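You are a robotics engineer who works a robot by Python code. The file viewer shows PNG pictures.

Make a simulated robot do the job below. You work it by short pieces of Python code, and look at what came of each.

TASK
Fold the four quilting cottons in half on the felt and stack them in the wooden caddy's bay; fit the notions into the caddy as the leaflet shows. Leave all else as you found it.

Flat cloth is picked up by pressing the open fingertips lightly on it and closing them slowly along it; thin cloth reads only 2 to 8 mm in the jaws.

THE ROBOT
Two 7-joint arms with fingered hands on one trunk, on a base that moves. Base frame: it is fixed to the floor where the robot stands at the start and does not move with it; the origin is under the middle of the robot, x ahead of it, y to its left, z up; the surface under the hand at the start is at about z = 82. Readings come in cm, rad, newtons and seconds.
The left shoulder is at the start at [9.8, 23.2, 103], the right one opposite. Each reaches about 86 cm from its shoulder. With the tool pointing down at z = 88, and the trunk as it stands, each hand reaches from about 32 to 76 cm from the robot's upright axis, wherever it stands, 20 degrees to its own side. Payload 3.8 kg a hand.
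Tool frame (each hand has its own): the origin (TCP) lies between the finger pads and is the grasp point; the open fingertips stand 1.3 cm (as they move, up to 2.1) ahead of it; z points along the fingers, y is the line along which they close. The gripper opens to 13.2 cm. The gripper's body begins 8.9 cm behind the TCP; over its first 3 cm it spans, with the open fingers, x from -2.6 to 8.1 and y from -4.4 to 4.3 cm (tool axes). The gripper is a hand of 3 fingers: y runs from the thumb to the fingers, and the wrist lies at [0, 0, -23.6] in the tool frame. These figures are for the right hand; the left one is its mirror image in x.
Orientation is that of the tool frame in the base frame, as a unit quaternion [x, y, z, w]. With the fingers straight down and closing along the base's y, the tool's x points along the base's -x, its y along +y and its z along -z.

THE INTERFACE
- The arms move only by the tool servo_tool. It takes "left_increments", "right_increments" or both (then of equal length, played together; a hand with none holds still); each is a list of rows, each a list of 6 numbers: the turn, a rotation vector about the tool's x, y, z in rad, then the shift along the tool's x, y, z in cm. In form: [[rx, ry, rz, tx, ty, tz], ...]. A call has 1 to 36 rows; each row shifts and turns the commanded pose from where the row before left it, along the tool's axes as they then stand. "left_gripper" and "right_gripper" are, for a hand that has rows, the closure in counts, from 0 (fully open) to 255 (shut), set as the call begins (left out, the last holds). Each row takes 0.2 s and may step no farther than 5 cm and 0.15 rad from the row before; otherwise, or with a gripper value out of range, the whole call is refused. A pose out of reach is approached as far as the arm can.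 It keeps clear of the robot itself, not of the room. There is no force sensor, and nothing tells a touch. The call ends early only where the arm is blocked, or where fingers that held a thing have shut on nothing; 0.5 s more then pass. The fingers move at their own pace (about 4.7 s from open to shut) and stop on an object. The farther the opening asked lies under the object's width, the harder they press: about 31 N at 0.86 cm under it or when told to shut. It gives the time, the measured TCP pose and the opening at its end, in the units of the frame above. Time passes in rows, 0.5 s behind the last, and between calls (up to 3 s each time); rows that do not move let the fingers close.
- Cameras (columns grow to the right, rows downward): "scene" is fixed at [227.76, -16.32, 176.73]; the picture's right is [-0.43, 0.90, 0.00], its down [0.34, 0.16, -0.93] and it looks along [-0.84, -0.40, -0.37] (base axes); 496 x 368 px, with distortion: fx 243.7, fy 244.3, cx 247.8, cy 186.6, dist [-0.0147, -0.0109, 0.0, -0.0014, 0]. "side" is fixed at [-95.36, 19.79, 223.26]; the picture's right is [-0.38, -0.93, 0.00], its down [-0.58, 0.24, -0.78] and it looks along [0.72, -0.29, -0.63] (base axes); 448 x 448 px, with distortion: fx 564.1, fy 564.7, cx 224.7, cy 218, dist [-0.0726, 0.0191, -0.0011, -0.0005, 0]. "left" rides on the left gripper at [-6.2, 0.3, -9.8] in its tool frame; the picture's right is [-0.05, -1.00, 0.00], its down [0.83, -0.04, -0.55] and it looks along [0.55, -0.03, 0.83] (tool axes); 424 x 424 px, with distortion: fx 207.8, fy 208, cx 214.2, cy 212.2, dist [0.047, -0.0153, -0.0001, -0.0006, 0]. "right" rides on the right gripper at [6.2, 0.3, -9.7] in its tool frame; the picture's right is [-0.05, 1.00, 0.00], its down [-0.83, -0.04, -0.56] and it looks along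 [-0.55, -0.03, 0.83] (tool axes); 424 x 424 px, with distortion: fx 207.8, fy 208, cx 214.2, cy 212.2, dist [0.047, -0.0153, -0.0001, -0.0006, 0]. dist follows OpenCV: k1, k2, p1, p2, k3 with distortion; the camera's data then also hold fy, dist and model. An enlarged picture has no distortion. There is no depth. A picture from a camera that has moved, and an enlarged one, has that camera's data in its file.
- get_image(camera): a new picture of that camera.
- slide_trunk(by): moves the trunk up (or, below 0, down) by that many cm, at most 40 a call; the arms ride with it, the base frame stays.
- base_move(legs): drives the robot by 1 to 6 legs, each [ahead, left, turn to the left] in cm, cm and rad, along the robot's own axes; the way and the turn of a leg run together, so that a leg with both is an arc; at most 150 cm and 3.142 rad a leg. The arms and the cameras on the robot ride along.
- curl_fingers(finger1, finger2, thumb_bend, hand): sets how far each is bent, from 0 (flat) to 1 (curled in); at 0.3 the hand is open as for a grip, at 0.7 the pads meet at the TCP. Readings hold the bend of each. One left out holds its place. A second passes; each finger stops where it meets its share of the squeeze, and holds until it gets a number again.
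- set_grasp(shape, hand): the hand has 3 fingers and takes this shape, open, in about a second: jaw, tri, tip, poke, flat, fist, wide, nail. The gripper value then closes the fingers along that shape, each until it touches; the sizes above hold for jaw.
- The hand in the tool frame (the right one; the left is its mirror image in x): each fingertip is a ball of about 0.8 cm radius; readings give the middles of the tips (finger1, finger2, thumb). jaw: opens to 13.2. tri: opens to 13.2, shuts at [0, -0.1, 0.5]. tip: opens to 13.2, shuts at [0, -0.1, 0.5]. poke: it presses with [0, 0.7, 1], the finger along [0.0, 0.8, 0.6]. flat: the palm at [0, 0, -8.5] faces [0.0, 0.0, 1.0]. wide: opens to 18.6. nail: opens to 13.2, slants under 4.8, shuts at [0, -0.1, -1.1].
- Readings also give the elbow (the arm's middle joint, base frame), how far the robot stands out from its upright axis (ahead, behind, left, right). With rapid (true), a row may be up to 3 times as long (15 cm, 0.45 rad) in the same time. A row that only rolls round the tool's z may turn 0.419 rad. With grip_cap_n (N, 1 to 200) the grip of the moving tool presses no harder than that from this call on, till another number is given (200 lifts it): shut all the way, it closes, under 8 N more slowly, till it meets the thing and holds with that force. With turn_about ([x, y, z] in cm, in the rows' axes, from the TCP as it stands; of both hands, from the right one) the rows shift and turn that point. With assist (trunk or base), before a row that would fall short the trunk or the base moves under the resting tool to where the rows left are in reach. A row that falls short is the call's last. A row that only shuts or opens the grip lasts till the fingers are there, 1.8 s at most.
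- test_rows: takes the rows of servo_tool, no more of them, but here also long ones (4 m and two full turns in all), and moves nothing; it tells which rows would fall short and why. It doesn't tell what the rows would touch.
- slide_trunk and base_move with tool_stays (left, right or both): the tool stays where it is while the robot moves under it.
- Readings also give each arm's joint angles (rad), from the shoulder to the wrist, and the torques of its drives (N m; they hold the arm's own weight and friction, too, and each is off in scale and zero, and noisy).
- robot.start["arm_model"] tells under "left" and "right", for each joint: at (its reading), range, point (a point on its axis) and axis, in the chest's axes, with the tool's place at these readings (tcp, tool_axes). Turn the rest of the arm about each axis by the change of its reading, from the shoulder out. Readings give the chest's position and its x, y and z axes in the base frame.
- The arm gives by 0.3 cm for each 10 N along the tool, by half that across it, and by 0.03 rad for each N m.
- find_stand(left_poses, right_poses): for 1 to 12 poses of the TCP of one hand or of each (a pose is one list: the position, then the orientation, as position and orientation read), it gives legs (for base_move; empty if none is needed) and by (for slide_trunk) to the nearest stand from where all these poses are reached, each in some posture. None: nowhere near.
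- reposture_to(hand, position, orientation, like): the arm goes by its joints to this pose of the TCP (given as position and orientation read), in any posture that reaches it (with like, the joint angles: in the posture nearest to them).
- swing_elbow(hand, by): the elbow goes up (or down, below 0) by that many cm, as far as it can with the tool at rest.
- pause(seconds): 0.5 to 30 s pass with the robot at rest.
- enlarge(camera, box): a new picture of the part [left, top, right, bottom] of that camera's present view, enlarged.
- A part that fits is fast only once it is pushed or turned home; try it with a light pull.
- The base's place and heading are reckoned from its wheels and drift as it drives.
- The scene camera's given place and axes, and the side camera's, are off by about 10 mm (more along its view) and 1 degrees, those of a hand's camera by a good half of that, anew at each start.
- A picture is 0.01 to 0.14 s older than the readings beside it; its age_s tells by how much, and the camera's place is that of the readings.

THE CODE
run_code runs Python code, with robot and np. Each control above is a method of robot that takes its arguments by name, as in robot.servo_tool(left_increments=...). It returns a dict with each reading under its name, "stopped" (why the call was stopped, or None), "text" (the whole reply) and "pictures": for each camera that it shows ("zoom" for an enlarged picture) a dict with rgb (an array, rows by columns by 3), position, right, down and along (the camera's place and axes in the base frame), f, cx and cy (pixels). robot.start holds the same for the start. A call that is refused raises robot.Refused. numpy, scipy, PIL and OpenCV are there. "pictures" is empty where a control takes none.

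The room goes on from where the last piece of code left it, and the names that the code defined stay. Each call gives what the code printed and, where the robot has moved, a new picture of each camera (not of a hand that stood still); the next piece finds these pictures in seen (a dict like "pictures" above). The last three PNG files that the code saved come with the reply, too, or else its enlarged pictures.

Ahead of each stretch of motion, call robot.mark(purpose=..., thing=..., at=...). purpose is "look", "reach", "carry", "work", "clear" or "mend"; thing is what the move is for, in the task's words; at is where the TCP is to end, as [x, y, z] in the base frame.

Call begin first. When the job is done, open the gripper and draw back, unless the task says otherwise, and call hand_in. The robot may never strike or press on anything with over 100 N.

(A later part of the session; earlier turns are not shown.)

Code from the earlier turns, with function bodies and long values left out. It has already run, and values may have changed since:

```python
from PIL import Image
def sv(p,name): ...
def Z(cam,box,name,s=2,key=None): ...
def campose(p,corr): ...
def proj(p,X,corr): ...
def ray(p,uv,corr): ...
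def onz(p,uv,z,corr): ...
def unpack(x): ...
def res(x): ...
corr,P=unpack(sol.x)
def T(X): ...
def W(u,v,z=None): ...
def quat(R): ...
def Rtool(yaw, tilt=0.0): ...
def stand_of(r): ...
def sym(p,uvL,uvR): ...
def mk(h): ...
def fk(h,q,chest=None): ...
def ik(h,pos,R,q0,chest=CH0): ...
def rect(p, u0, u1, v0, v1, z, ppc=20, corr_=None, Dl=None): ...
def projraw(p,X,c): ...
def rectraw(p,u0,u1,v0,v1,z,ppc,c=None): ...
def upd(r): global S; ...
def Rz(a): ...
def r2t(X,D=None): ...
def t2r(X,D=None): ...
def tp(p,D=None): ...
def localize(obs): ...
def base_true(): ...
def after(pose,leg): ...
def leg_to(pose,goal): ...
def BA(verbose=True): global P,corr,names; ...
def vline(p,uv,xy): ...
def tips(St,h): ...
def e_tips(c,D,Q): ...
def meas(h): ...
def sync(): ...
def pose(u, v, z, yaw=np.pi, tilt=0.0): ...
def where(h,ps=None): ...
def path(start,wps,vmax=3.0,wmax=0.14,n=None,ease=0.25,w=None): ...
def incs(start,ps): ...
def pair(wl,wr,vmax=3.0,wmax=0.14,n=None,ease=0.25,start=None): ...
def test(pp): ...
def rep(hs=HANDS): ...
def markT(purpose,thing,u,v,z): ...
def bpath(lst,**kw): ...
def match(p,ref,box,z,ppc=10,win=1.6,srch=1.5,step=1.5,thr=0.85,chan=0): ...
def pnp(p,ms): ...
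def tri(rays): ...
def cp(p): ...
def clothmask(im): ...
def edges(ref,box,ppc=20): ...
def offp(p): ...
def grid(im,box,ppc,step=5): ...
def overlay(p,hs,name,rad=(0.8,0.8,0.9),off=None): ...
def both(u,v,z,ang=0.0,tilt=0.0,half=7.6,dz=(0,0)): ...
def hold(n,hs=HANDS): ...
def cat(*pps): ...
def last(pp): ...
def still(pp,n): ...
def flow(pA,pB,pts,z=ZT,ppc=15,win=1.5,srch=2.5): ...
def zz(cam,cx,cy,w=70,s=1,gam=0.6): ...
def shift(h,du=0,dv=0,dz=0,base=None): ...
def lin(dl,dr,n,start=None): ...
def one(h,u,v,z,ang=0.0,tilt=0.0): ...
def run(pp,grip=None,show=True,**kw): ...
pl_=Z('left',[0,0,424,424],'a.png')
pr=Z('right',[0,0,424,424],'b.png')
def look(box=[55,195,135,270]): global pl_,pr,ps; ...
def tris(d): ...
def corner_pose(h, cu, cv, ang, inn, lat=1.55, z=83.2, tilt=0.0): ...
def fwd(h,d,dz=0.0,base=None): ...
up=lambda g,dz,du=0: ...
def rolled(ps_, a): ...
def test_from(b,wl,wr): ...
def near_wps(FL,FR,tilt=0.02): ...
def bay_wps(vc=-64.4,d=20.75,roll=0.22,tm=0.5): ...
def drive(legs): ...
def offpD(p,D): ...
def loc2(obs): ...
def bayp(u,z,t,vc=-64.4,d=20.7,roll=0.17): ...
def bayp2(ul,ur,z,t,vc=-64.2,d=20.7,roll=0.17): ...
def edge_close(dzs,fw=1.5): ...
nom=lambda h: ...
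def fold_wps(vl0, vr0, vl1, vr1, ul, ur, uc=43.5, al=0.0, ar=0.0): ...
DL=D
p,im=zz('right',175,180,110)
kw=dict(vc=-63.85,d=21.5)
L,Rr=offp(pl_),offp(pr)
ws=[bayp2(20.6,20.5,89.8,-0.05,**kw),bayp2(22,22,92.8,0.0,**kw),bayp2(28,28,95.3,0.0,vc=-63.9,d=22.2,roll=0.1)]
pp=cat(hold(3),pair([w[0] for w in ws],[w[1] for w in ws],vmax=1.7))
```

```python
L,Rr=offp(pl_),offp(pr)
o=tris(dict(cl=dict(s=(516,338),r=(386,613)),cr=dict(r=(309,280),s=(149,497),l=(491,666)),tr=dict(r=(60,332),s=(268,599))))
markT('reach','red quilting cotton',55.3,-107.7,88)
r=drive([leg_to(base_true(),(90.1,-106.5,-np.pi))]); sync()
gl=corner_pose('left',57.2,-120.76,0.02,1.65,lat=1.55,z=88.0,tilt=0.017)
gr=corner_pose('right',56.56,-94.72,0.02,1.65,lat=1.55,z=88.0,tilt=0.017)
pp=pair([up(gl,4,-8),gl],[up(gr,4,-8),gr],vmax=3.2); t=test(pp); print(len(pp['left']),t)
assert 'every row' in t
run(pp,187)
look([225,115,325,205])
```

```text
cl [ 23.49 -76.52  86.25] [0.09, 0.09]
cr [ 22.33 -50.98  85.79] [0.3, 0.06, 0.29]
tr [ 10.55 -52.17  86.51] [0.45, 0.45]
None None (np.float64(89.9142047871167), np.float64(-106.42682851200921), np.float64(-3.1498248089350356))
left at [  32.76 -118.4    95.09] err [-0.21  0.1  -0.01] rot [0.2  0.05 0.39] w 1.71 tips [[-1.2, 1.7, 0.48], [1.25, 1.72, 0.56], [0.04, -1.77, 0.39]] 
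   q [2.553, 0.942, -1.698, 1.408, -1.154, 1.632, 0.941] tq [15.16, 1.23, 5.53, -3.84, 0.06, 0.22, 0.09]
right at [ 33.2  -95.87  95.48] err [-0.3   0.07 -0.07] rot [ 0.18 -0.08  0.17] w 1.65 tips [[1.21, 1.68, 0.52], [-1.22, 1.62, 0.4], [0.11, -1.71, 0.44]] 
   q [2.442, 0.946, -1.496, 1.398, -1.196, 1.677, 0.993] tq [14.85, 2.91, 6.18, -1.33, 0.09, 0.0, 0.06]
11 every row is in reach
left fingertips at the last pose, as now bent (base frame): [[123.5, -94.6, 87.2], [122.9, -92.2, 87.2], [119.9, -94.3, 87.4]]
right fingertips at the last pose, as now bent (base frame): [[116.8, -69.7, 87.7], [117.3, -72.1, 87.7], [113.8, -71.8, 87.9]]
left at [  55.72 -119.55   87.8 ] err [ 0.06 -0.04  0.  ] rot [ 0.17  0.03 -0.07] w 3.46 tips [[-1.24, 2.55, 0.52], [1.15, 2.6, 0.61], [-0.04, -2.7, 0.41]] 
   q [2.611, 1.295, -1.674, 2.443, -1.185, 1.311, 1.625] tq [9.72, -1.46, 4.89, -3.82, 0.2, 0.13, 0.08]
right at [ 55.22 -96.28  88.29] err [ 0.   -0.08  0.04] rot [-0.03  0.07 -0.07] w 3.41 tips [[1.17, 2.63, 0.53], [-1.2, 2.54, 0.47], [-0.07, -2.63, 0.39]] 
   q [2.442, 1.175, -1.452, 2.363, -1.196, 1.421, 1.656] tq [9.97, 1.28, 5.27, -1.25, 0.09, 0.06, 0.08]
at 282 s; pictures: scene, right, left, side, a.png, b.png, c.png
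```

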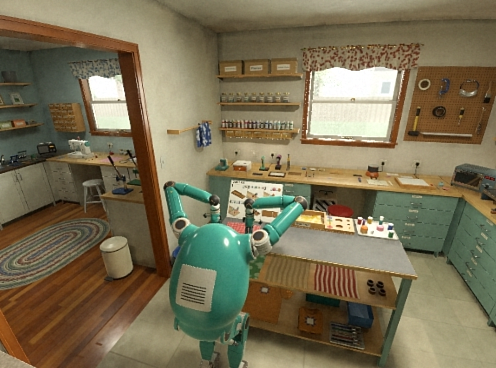

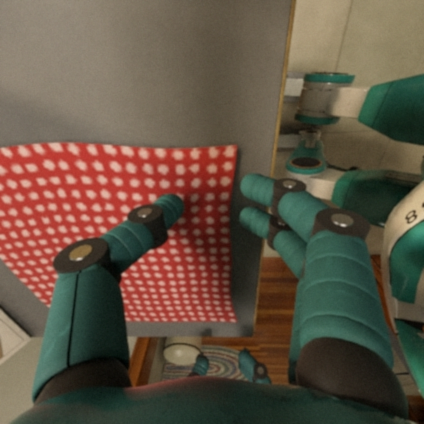

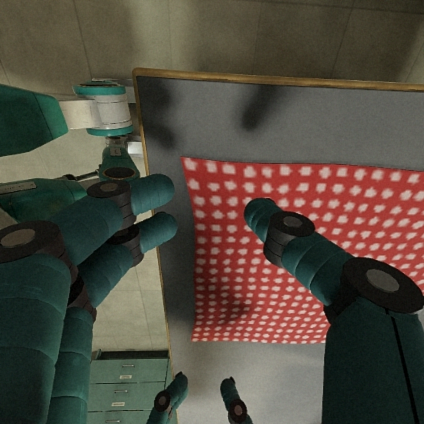

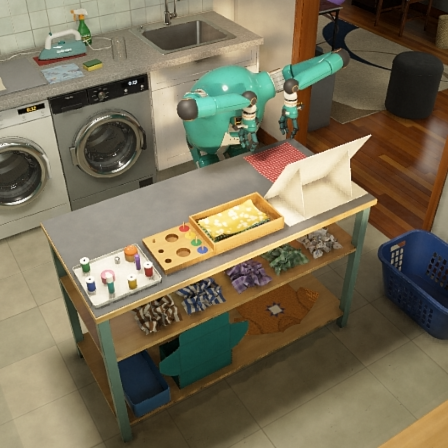

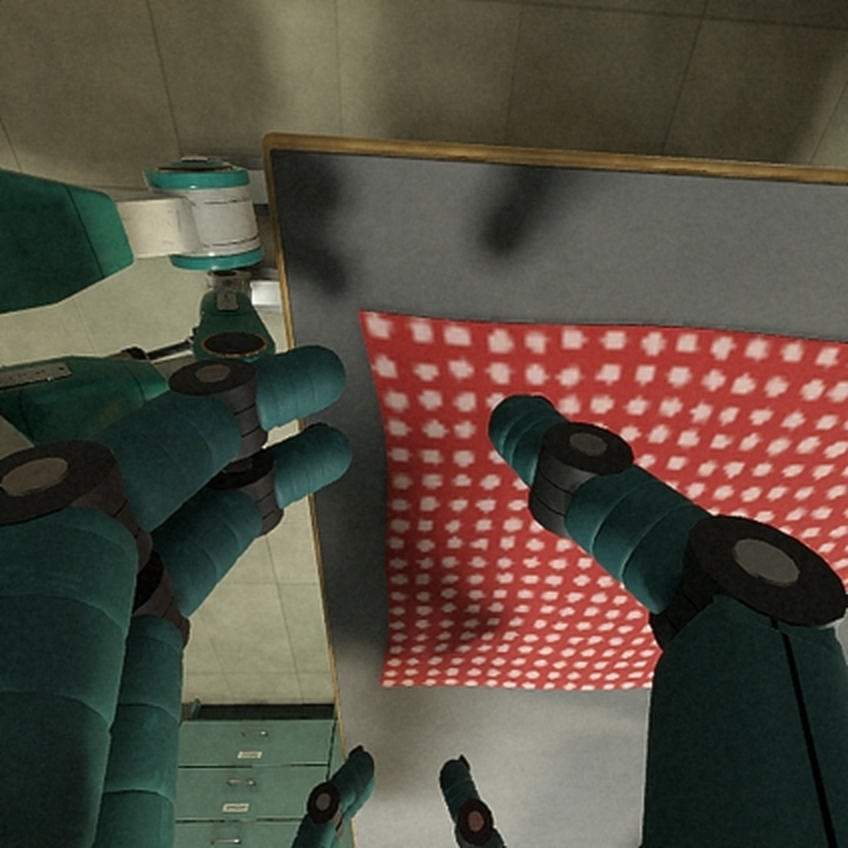

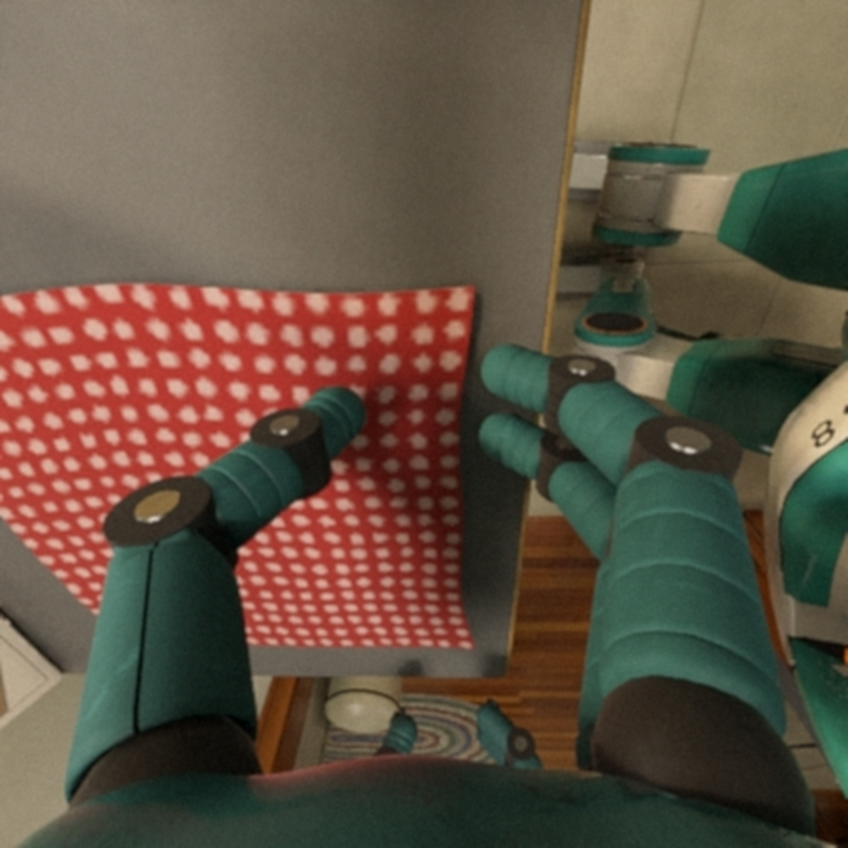

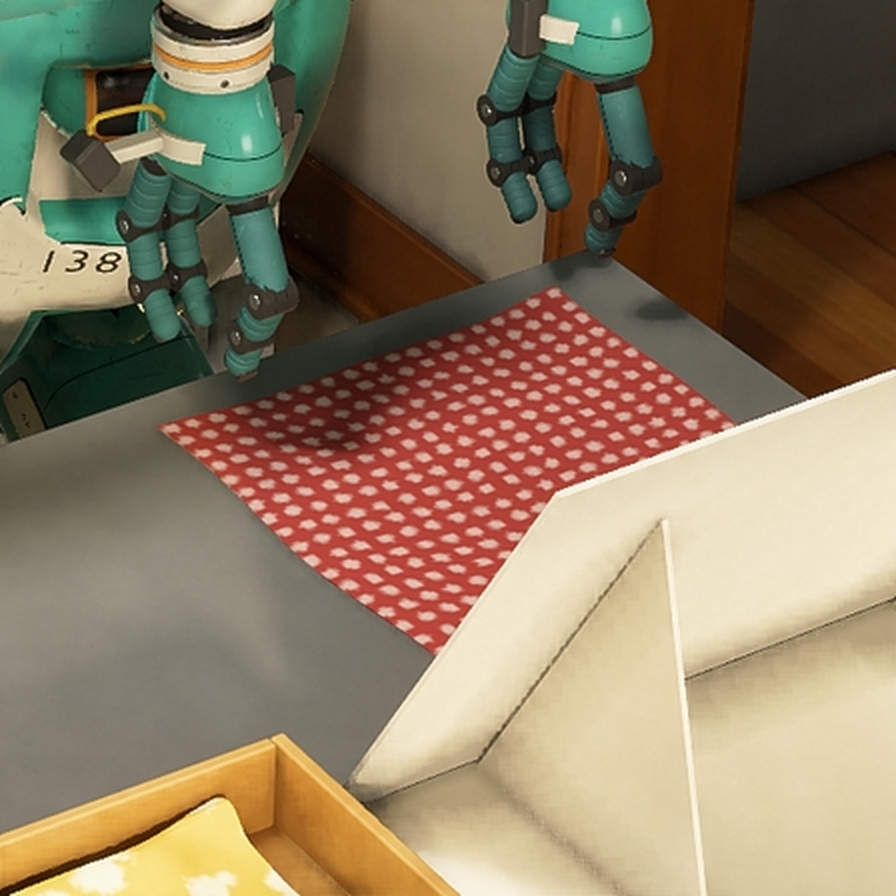

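```python
D=loc2([(pr,dict(rFL=(475,286),rFR=(473,648))),(pl_,dict(rFR=(359,310),rFL=(382,685)))])
print(D-DL); DL=D; print(base_true()); rep()
L,Rr=offp(pl_),offp(pr)
o=tris(dict(FR=dict(l=(359,310),s=(555,286),r=(473,648)),FL=dict(r=(475,286),s=(158,428),l=(382,685))))
for uv in [(359,310),(369,350),(381,410),(387,470),(450,320),(520,324)]: print('l',uv,T(onz(L,uv,82.12,corr)))
for uv in [(475,286),(469,350),(461,410),(460,470),(400,291),(330,292),(260,290)]: print('r',uv,T(onz(Rr,uv,82.12,corr)))
```

```text
res [-0.2 -1.3  3.8  0.3  1.8 -0.7 -0.2 -2.1]
[ 0.09 -0.29 -0.01  0.  ]
(np.float64(89.65373201437055), np.float64(-107.16337766285758), np.float64(-3.156114990956816))
left at [  55.36 -120.05   87.8 ] err [ 0.06 -0.04  0.  ] rot [ 0.17  0.03 -0.07] w 3.46 tips [[-1.24, 2.55, 0.52], [1.15, 2.6, 0.61], [-0.04, -2.7, 0.41]] 
   q [2.611, 1.295, -1.674, 2.443, -1.185, 1.311, 1.625] tq [9.72, -1.46, 4.89, -3.82, 0.2, 0.13, 0.08]
right at [ 55.01 -96.77  88.29] err [ 0.   -0.08  0.04] rot [-0.03  0.07 -0.07] w 3.41 tips [[1.17, 2.63, 0.53], [-1.2, 2.54, 0.47], [-0.07, -2.63, 0.39]] 
   q [2.442, 1.175, -1.452, 2.363, -1.196, 1.421, 1.656] tq [9.97, 1.28, 5.27, -1.25, 0.09, 0.06, 0.08]
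FR [  57.12 -120.7    82.1 ] [0.15, 0.08, 0.2]
FL [ 56.55 -94.67  82.16] [0.07, 0.07, 0.03]
l (359, 310) [  57.26 -120.76   82.12]
l (369, 350) [  56.94 -119.27   82.12]
l (381, 410) [  56.51 -116.69   82.12]
l (387, 470) [  56.26 -113.59   82.12]
l (450, 320) [  54.05 -120.55   82.12]
l (520, 324) [  51.52 -120.52   82.12]
r (475, 286) [ 56.57 -94.76  82.12]
r (469, 350) [ 56.37 -97.42  82.12]
r (461, 410) [  56.04 -100.38   82.12]
r (460, 470) [  55.99 -103.95   82.12]
r (400, 291) [ 53.65 -94.85  82.12]
r (330, 292) [ 50.9  -94.79  82.12]
r (260, 290) [ 48.15 -94.62  82.12]
at 282 s; pictures: none, as the robot has not moved
```

```python
gl=corner_pose('left',57.22,-120.74,0.1,1.65,lat=1.7,z=83.25,tilt=0.017)
gr=corner_pose('right',56.56,-94.72,-0.05,1.65,lat=1.55,z=83.17,tilt=0.017)
pp=pair([gl],[gr],vmax=1.4); print(len(pp['left']))
markT('reach','red quilting cotton',55.1,-107.7,83.2)
run(pp)
look([225,115,325,205])
```

```text
5
left at [  55.69 -119.57   83.22] err [ 0.16 -0.07  0.17] rot [-0.05 -0.16 -0.34] w 3.5 tips [[-1.21, 2.55, 0.5], [1.19, 2.54, 0.55], [-0.04, -2.7, 0.41]] 
   q [2.515, 1.227, -1.733, 2.478, -1.342, 1.236, 1.799] tq [8.62, 0.07, 3.99, -2.89, 0.0, -0.32, 0.1]
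right at [ 55.19 -96.14  83.5 ] err [ 0.07 -0.03  0.08] rot [0.02 0.15 0.23] w 3.43 tips [[1.15, 2.52, 0.47], [-1.2, 2.54, 0.47], [-0.07, -2.63, 0.39]] 
   q [2.363, 1.162, -1.539, 2.417, -1.346, 1.346, 1.759] tq [9.53, 0.84, 4.62, -0.95, 0.04, -0.01, 0.02]
at 284 s; pictures: scene, right, left, side, a.png, b.png, c.png
```

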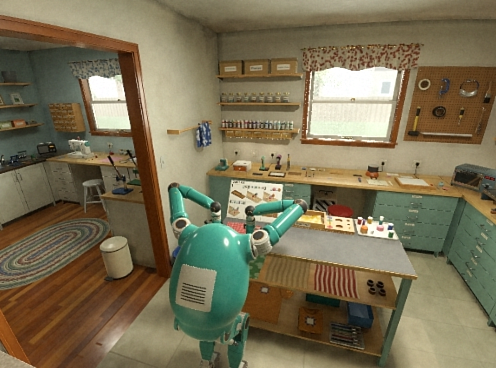

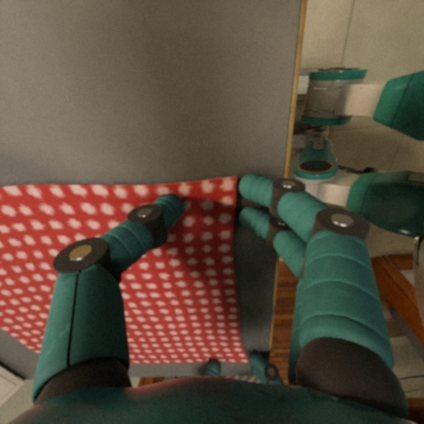

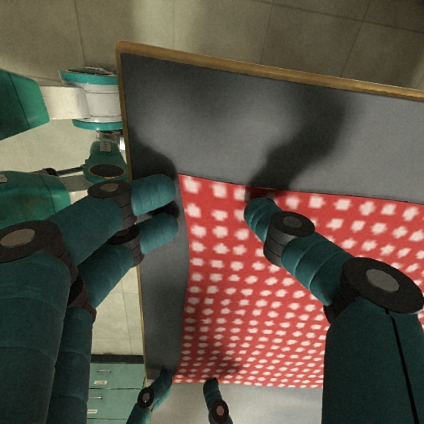

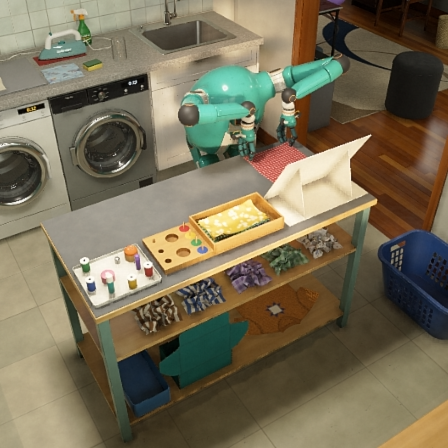

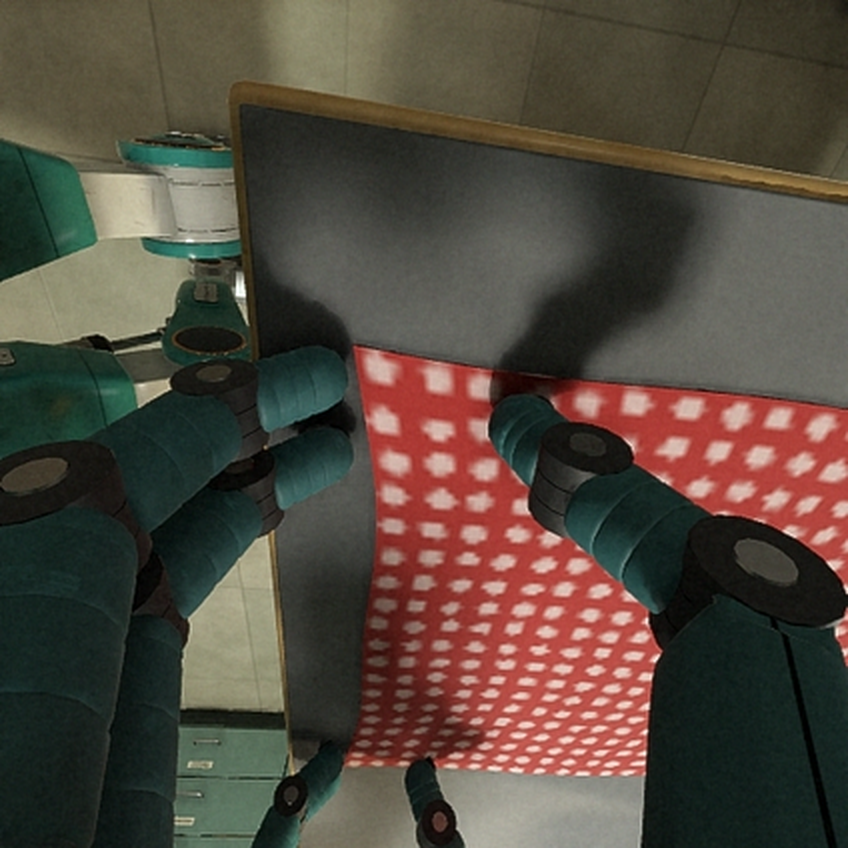

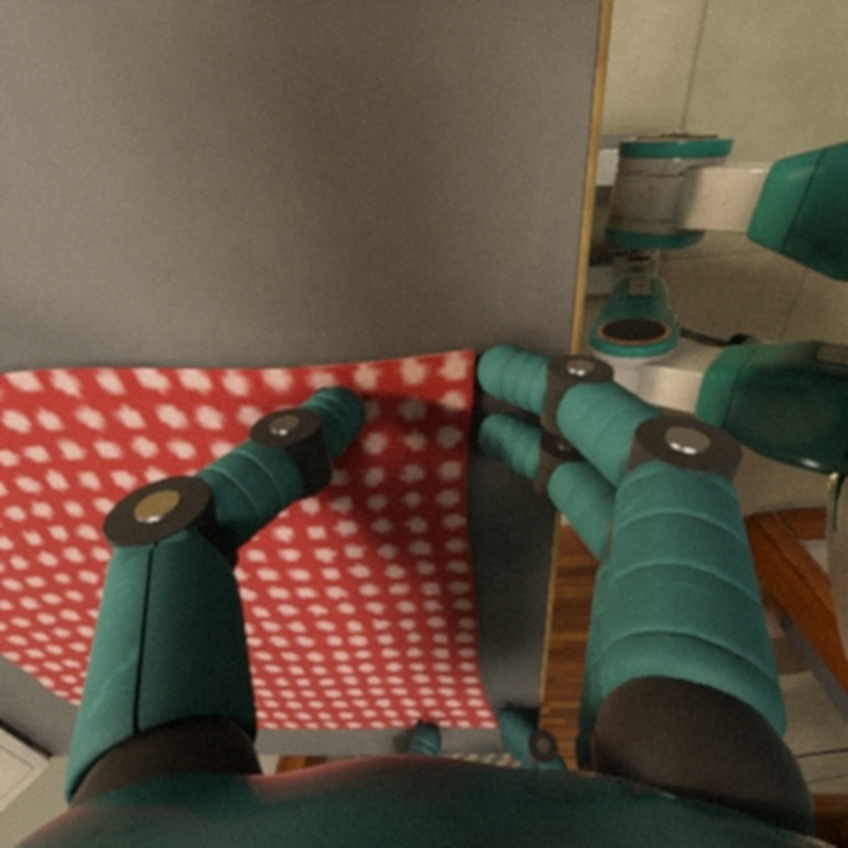

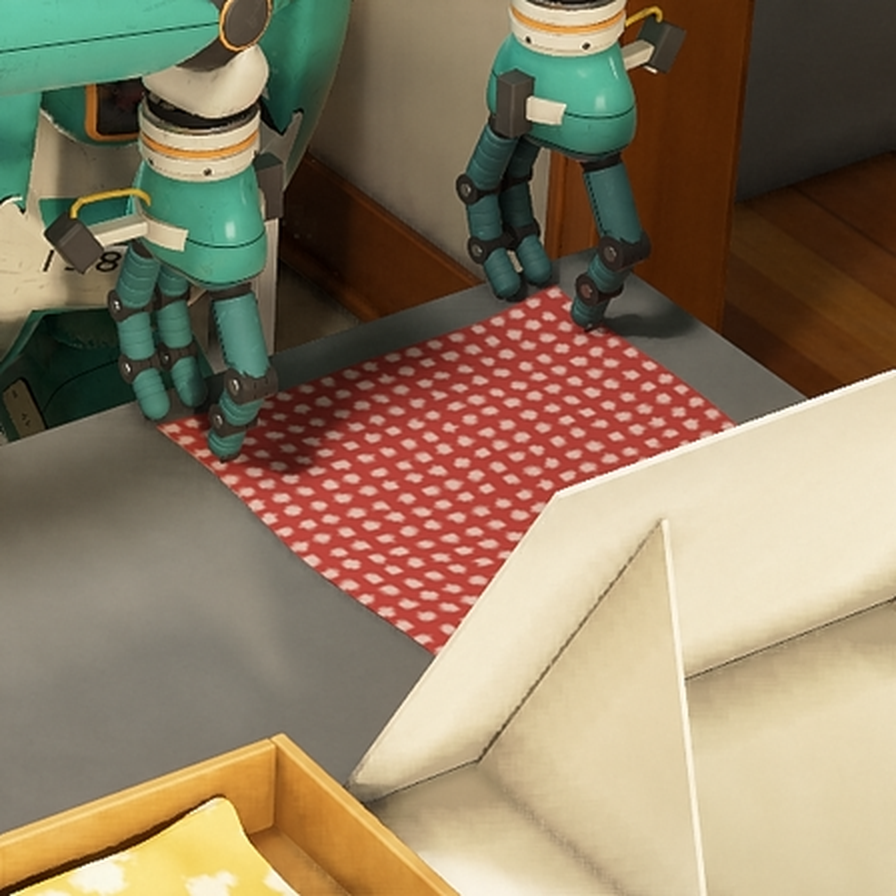

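```python
edge_close({'left':0.0,'right':-0.08})
markT('work','red quilting cotton',52,-107.7,87.3)
pp=lin((-1.6,0.7,4.0),(-1.6,-0.7,4.0),5)
run(pp)
look([225,115,325,205])
```

```text
left at [  54.14 -119.65   83.27] err [ 0.09 -0.01  0.22] rot [ 0.05  0.19 -0.18] w 0.0 tips [[-1.28, 0.87, 0.6], [1.2, 0.59, 0.59], [-0.04, -0.84, 0.44]] 
   q [2.501, 1.234, -1.733, 2.435, -1.347, 1.246, 1.751] tq [8.23, -1.07, 3.33, -2.0, 0.03, 0.09, 0.15]
right at [ 53.77 -96.13  83.6 ] err [ 0.15 -0.08  0.26] rot [ 0.03 -0.01  0.23] w 0.0 tips [[1.2, 0.82, 0.6], [-1.18, 1.21, 0.65], [-0.04, -0.68, 0.51]] 
   q [2.351, 1.166, -1.538, 2.368, -1.344, 1.356, 1.707] tq [8.98, 2.18, 3.91, -1.29, -0.64, 0.61, 0.03]
left at [  52.48 -119.02   87.07] err [ 0.04 -0.1   0.02] rot [ 0.01 -0.06 -0.25] w 0.0 tips [[-1.21, 0.37, 0.42], [1.27, 0.32, 0.5], [0.1, -0.68, 0.4]] 
   q [2.576, 1.237, -1.698, 2.342, -1.218, 1.309, 1.658] tq [10.54, -0.04, 5.46, -3.47, 0.14, 0.14, 0.07]
right at [ 52.07 -96.82  87.39] err [ 0.06 -0.1   0.05] rot [0.1  0.08 0.23] w 0.0 tips [[1.18, 0.4, 0.48], [-1.2, 0.67, 0.4], [-0.05, -0.29, 0.26]] 
   q [2.407, 1.161, -1.484, 2.276, -1.239, 1.424, 1.635] tq [10.74, 1.52, 5.59, -1.2, 0.0, 0.01, 0.14]
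at 288 s; pictures: scene, right, left, side, a.png, b.png, c.png
```

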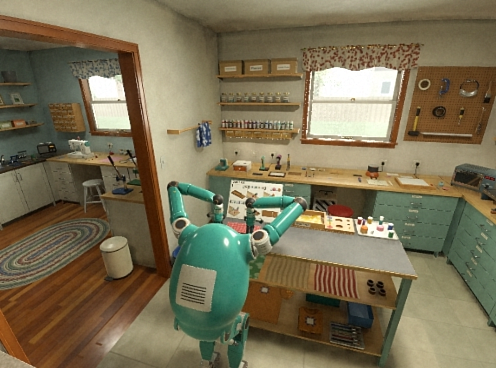

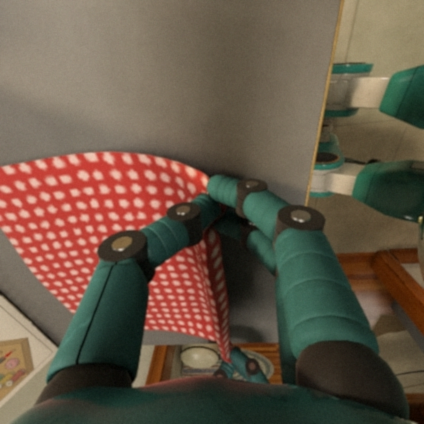

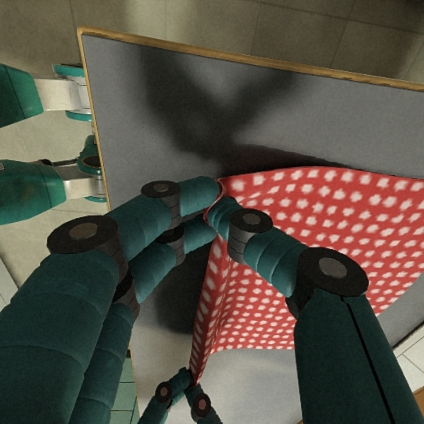

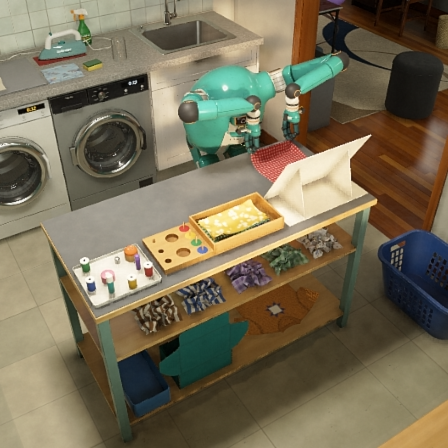

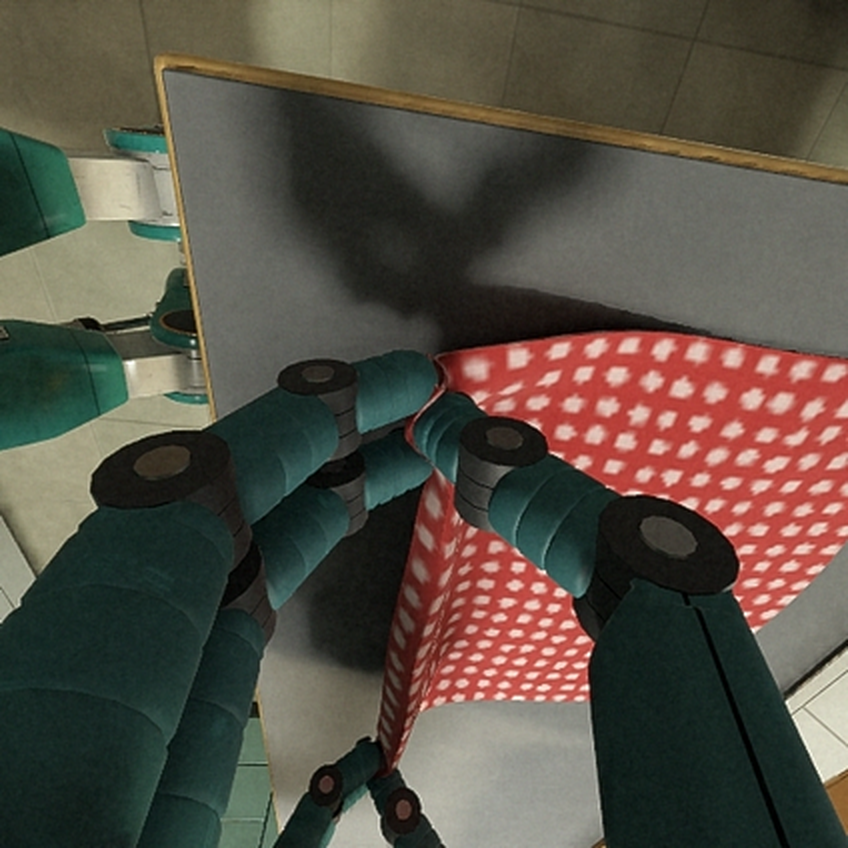

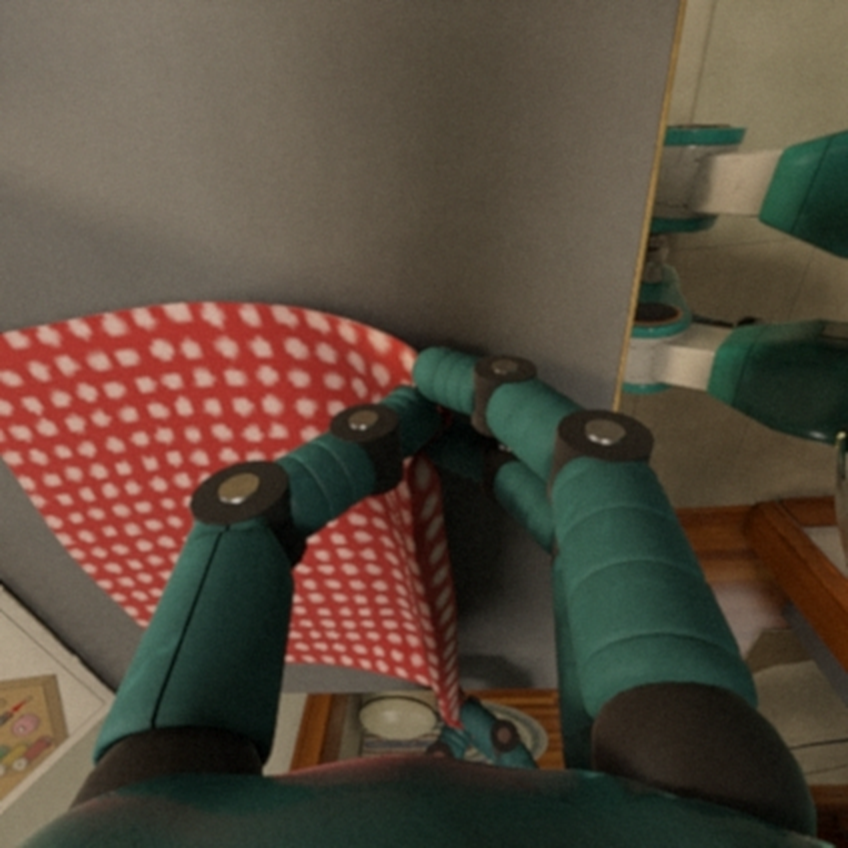

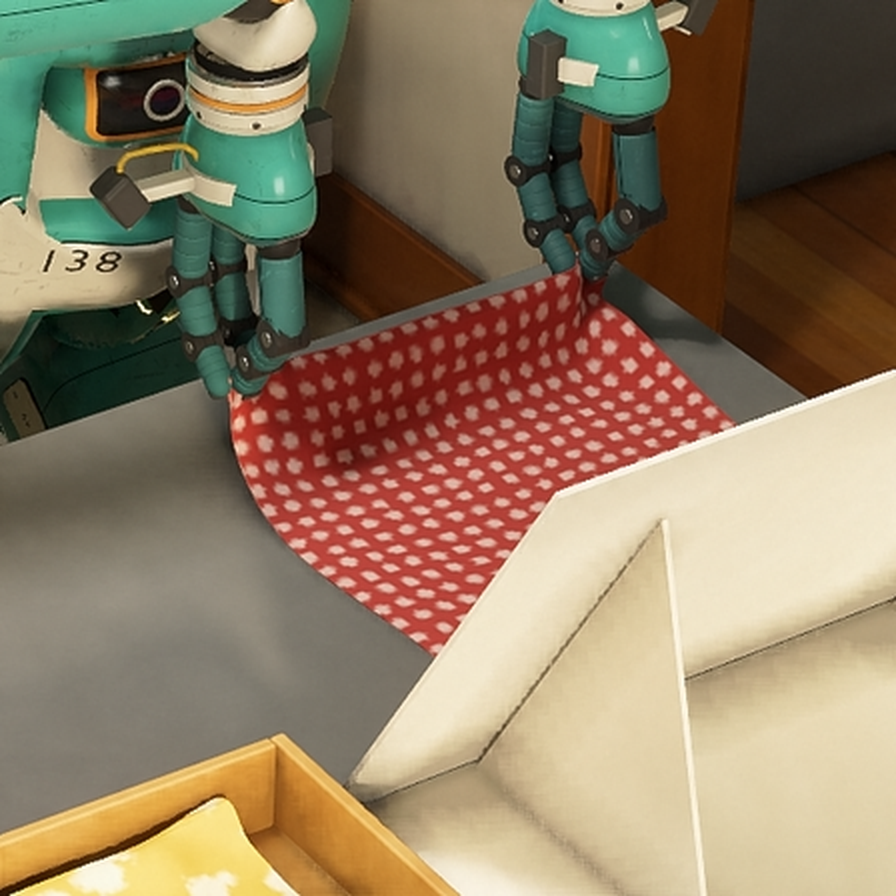

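```python
print(nom('left'),nom('right'))
wl=[one('left',u,v,z,a,t) for u,v,z,a,t in [(49,-118.7,90.4,0.07,-0.1),(43.6,-118.7,91.7,0.04,-0.25),(38.7,-118.75,90.1,0.02,-0.36),(36.2,-118.75,87.5,0.02,-0.42),(35.3,-118.75,84.8,0.02,-0.42)]]
wr=[one('right',u,v,z,a,t) for u,v,z,a,t in [(48.5,-96.9,90.4,-0.03,-0.1),(43,-97.0,91.7,0,-0.25),(37.8,-97.05,90.1,0.01,-0.36),(35.2,-97.1,87.5,0.02,-0.42),(34.2,-97.1,84.8,0.02,-0.42)]]
pp=pair(wl,wr,vmax=1.7); t=test(pp); print(len(pp['left']),t)
assert 'every row' in t
markT('work','red quilting cotton',34.8,-107.9,84.8)
run(pp)
look([225,115,325,205])
```

```text
[  52.32 -118.66   87.25] [ 51.74 -96.81  87.09]
19 every row is in reach
left fingertips at the last pose, as now bent (base frame): [[103.0, -98.9, 84.3], [102.3, -96.6, 84.2], [101.7, -98.0, 83.9]]
right fingertips at the last pose, as now bent (base frame): [[96.0, -75.5, 84.8], [96.7, -77.8, 85.0], [95.5, -76.9, 84.7]]
left at [  35.51 -119.03   84.61] err [ 0.07 -0.02  0.01] rot [-0.07  0.1  -0.04] w 0.0 tips [[-1.21, 0.37, 0.42], [1.27, 0.32, 0.5], [0.1, -0.68, 0.4]] 
   q [2.29, 0.862, -1.689, 1.213, -0.944, 1.7, 0.819] tq [16.44, 3.22, 5.4, -2.56, 0.3, 0.16, 0.13]
right at [ 34.42 -97.03  85.1 ] err [-0.07 -0.05  0.05] rot [-0.01  0.32  0.17] w 0.0 tips [[1.21, 0.49, 0.5], [-1.19, 0.59, 0.43], [-0.05, -0.29, 0.26]] 
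   q [2.225, 0.731, -1.529, 1.042, -1.054, 1.826, 0.778] tq [16.58, 3.56, 5.56, -0.53, 0.25, 0.28, 0.11]
at 292 s; pictures: scene, right, left, side, a.png, b.png, c.png
```

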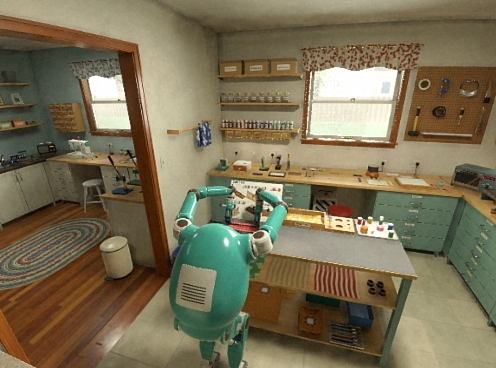

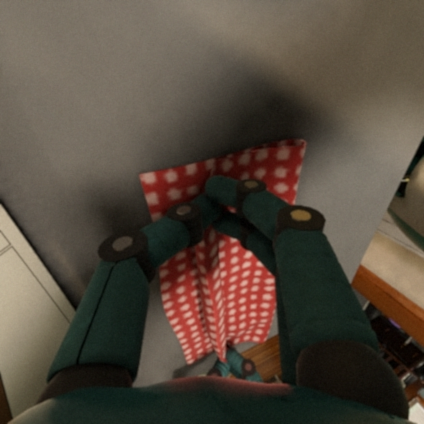

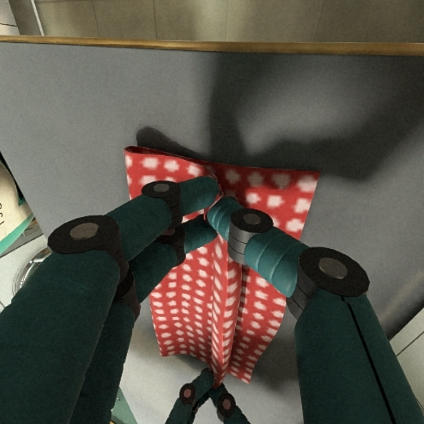

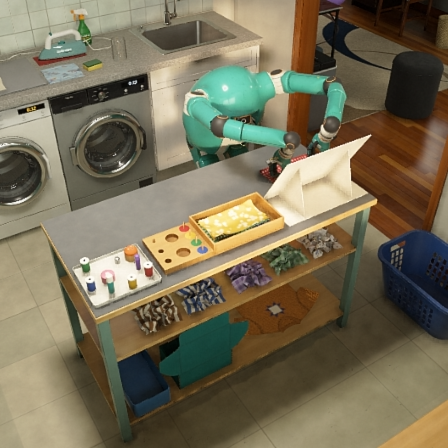

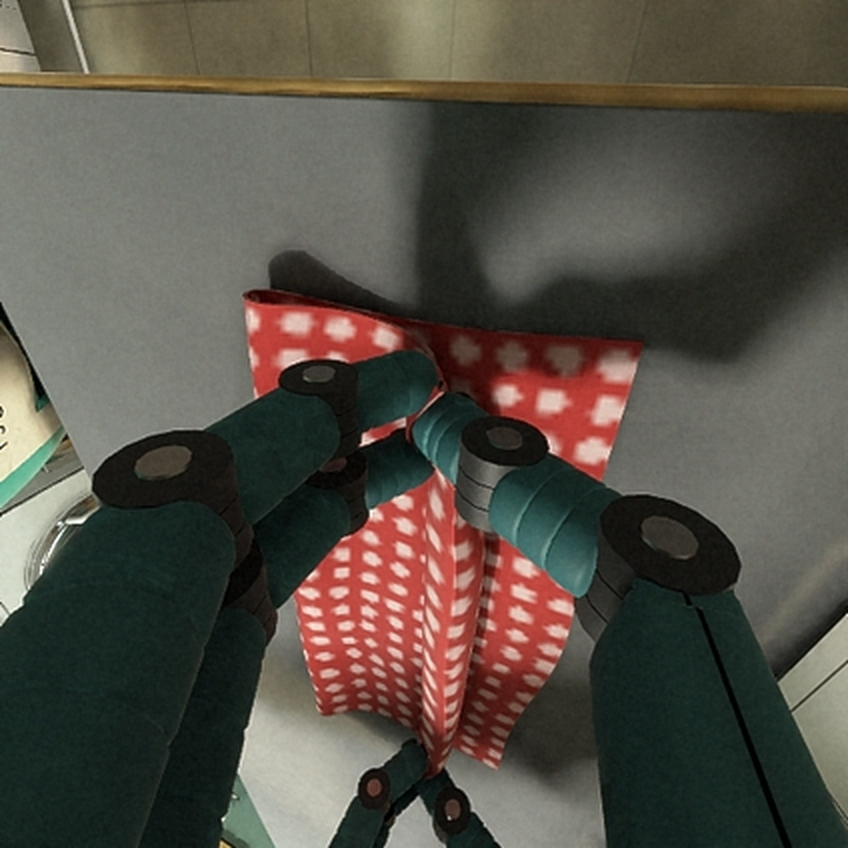

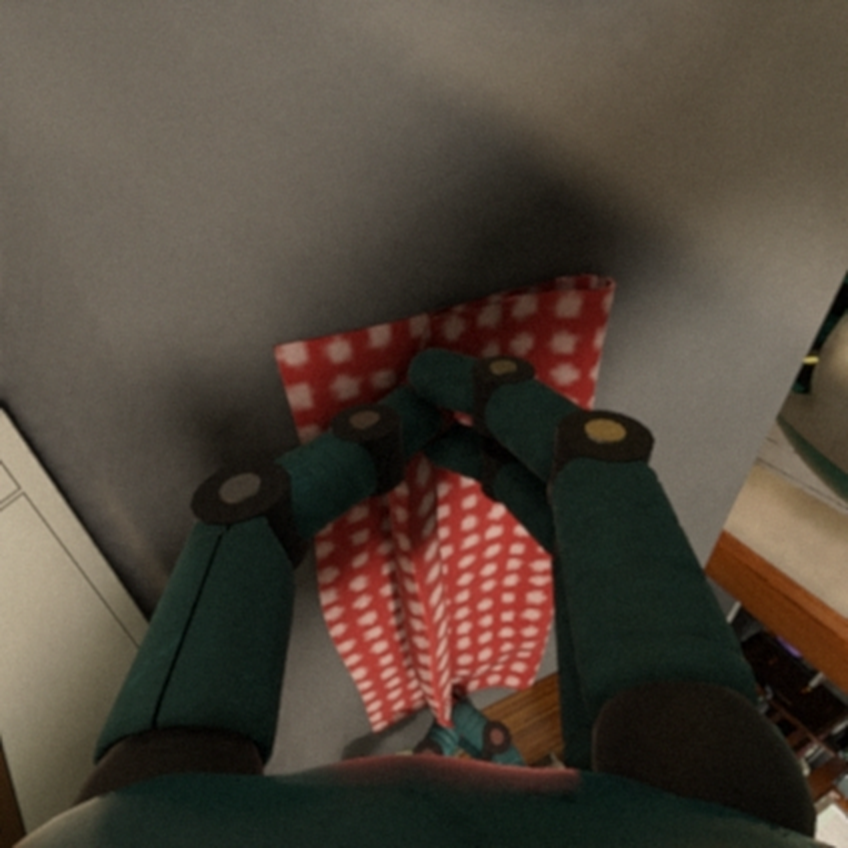

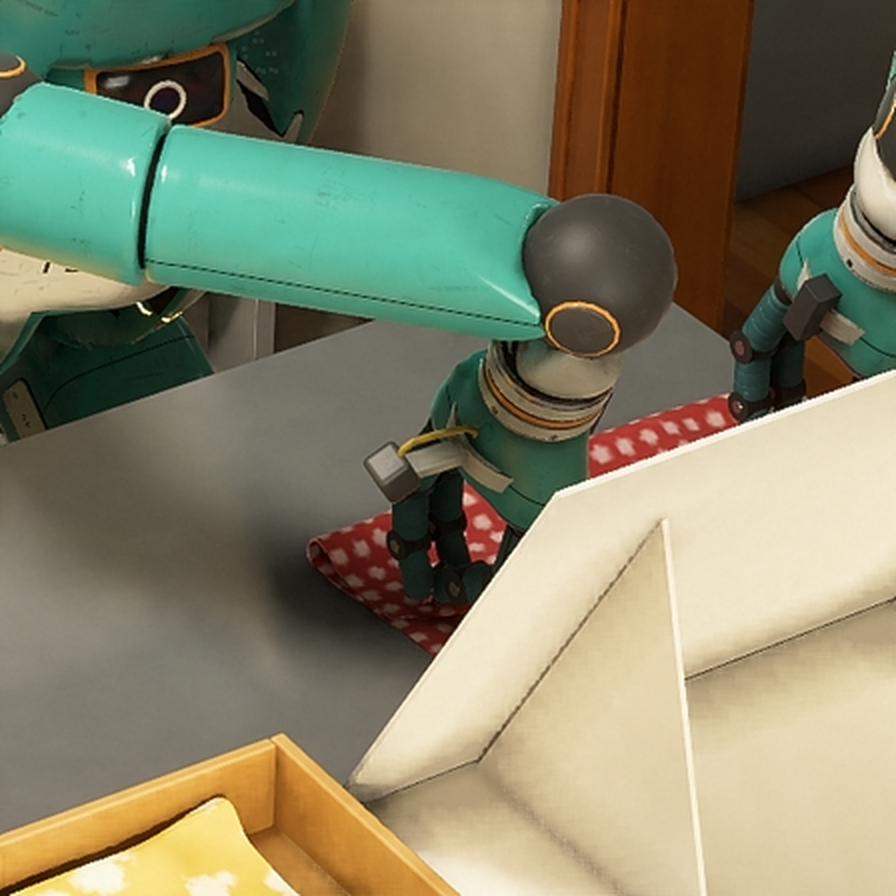

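```python
L,Rr=offp(pl_),offp(pr)
o=tris(dict(cr=dict(r=(616,281),s=(307,548),l=(320,714)),cl=dict(l=(243,295),r=(531,686)),bl=dict(l=(644,342),r=(374,733)),br=dict(r=(275,347),l=(499,769))))
markT('clear','red quilting cotton',37.5,-107.9,89)
wl=[one('left',34.4,-118.75,85.4,0.02,-0.28),one('left',34.1,-118.75,87.4,0.02,-0.12),one('left',37.7,-118.8,89.0,0.02,0.0)]
wr=[one('right',33.3,-97.1,85.4,0.02,-0.28),one('right',33.0,-97.1,87.4,0.02,-0.12),one('right',37.0,-96.9,89.0,0.02,0.0)]
pp=cat(hold(4),pair(wl,wr,vmax=1.2)); print(len(pp['left']))
run(pp,194)
look([225,115,325,205])
```

```text
cr [ 41.68 -94.08  83.6 ] [0.51, 0.4, 0.23]
cl [  41.21 -120.92   84.08] [0.12, 0.12]
bl [  30.8  -121.21   82.34] [0.03, 0.03]
br [ 30.45 -95.3   82.03] [0.15, 0.15]
13
left at [  37.92 -119.08   88.78] err [ 0.07 -0.01 -0.02] rot [ 0.15  0.35 -0.43] w 3.23 tips [[-1.22, 2.34, 0.49], [1.24, 2.46, 0.52], [-0.04, -2.45, 0.41]] 
   q [2.485, 1.11, -1.714, 1.782, -1.19, 1.405, 1.147] tq [13.59, 1.19, 5.91, -3.8, 0.13, 0.03, 0.09]
right at [ 37.26 -96.86  89.32] err [-0.02 -0.07  0.07] rot [-0.18  0.2   0.14] w 3.32 tips [[1.18, 2.36, 0.46], [-1.22, 2.41, 0.54], [0.03, -2.55, 0.45]] 
   q [2.365, 1.021, -1.522, 1.688, -1.244, 1.527, 1.124] tq [14.62, 2.7, 6.75, -1.28, 0.05, 0.05, 0.05]
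at 295 s; pictures: scene, right, left, side, a.png, b.png, c.png
```

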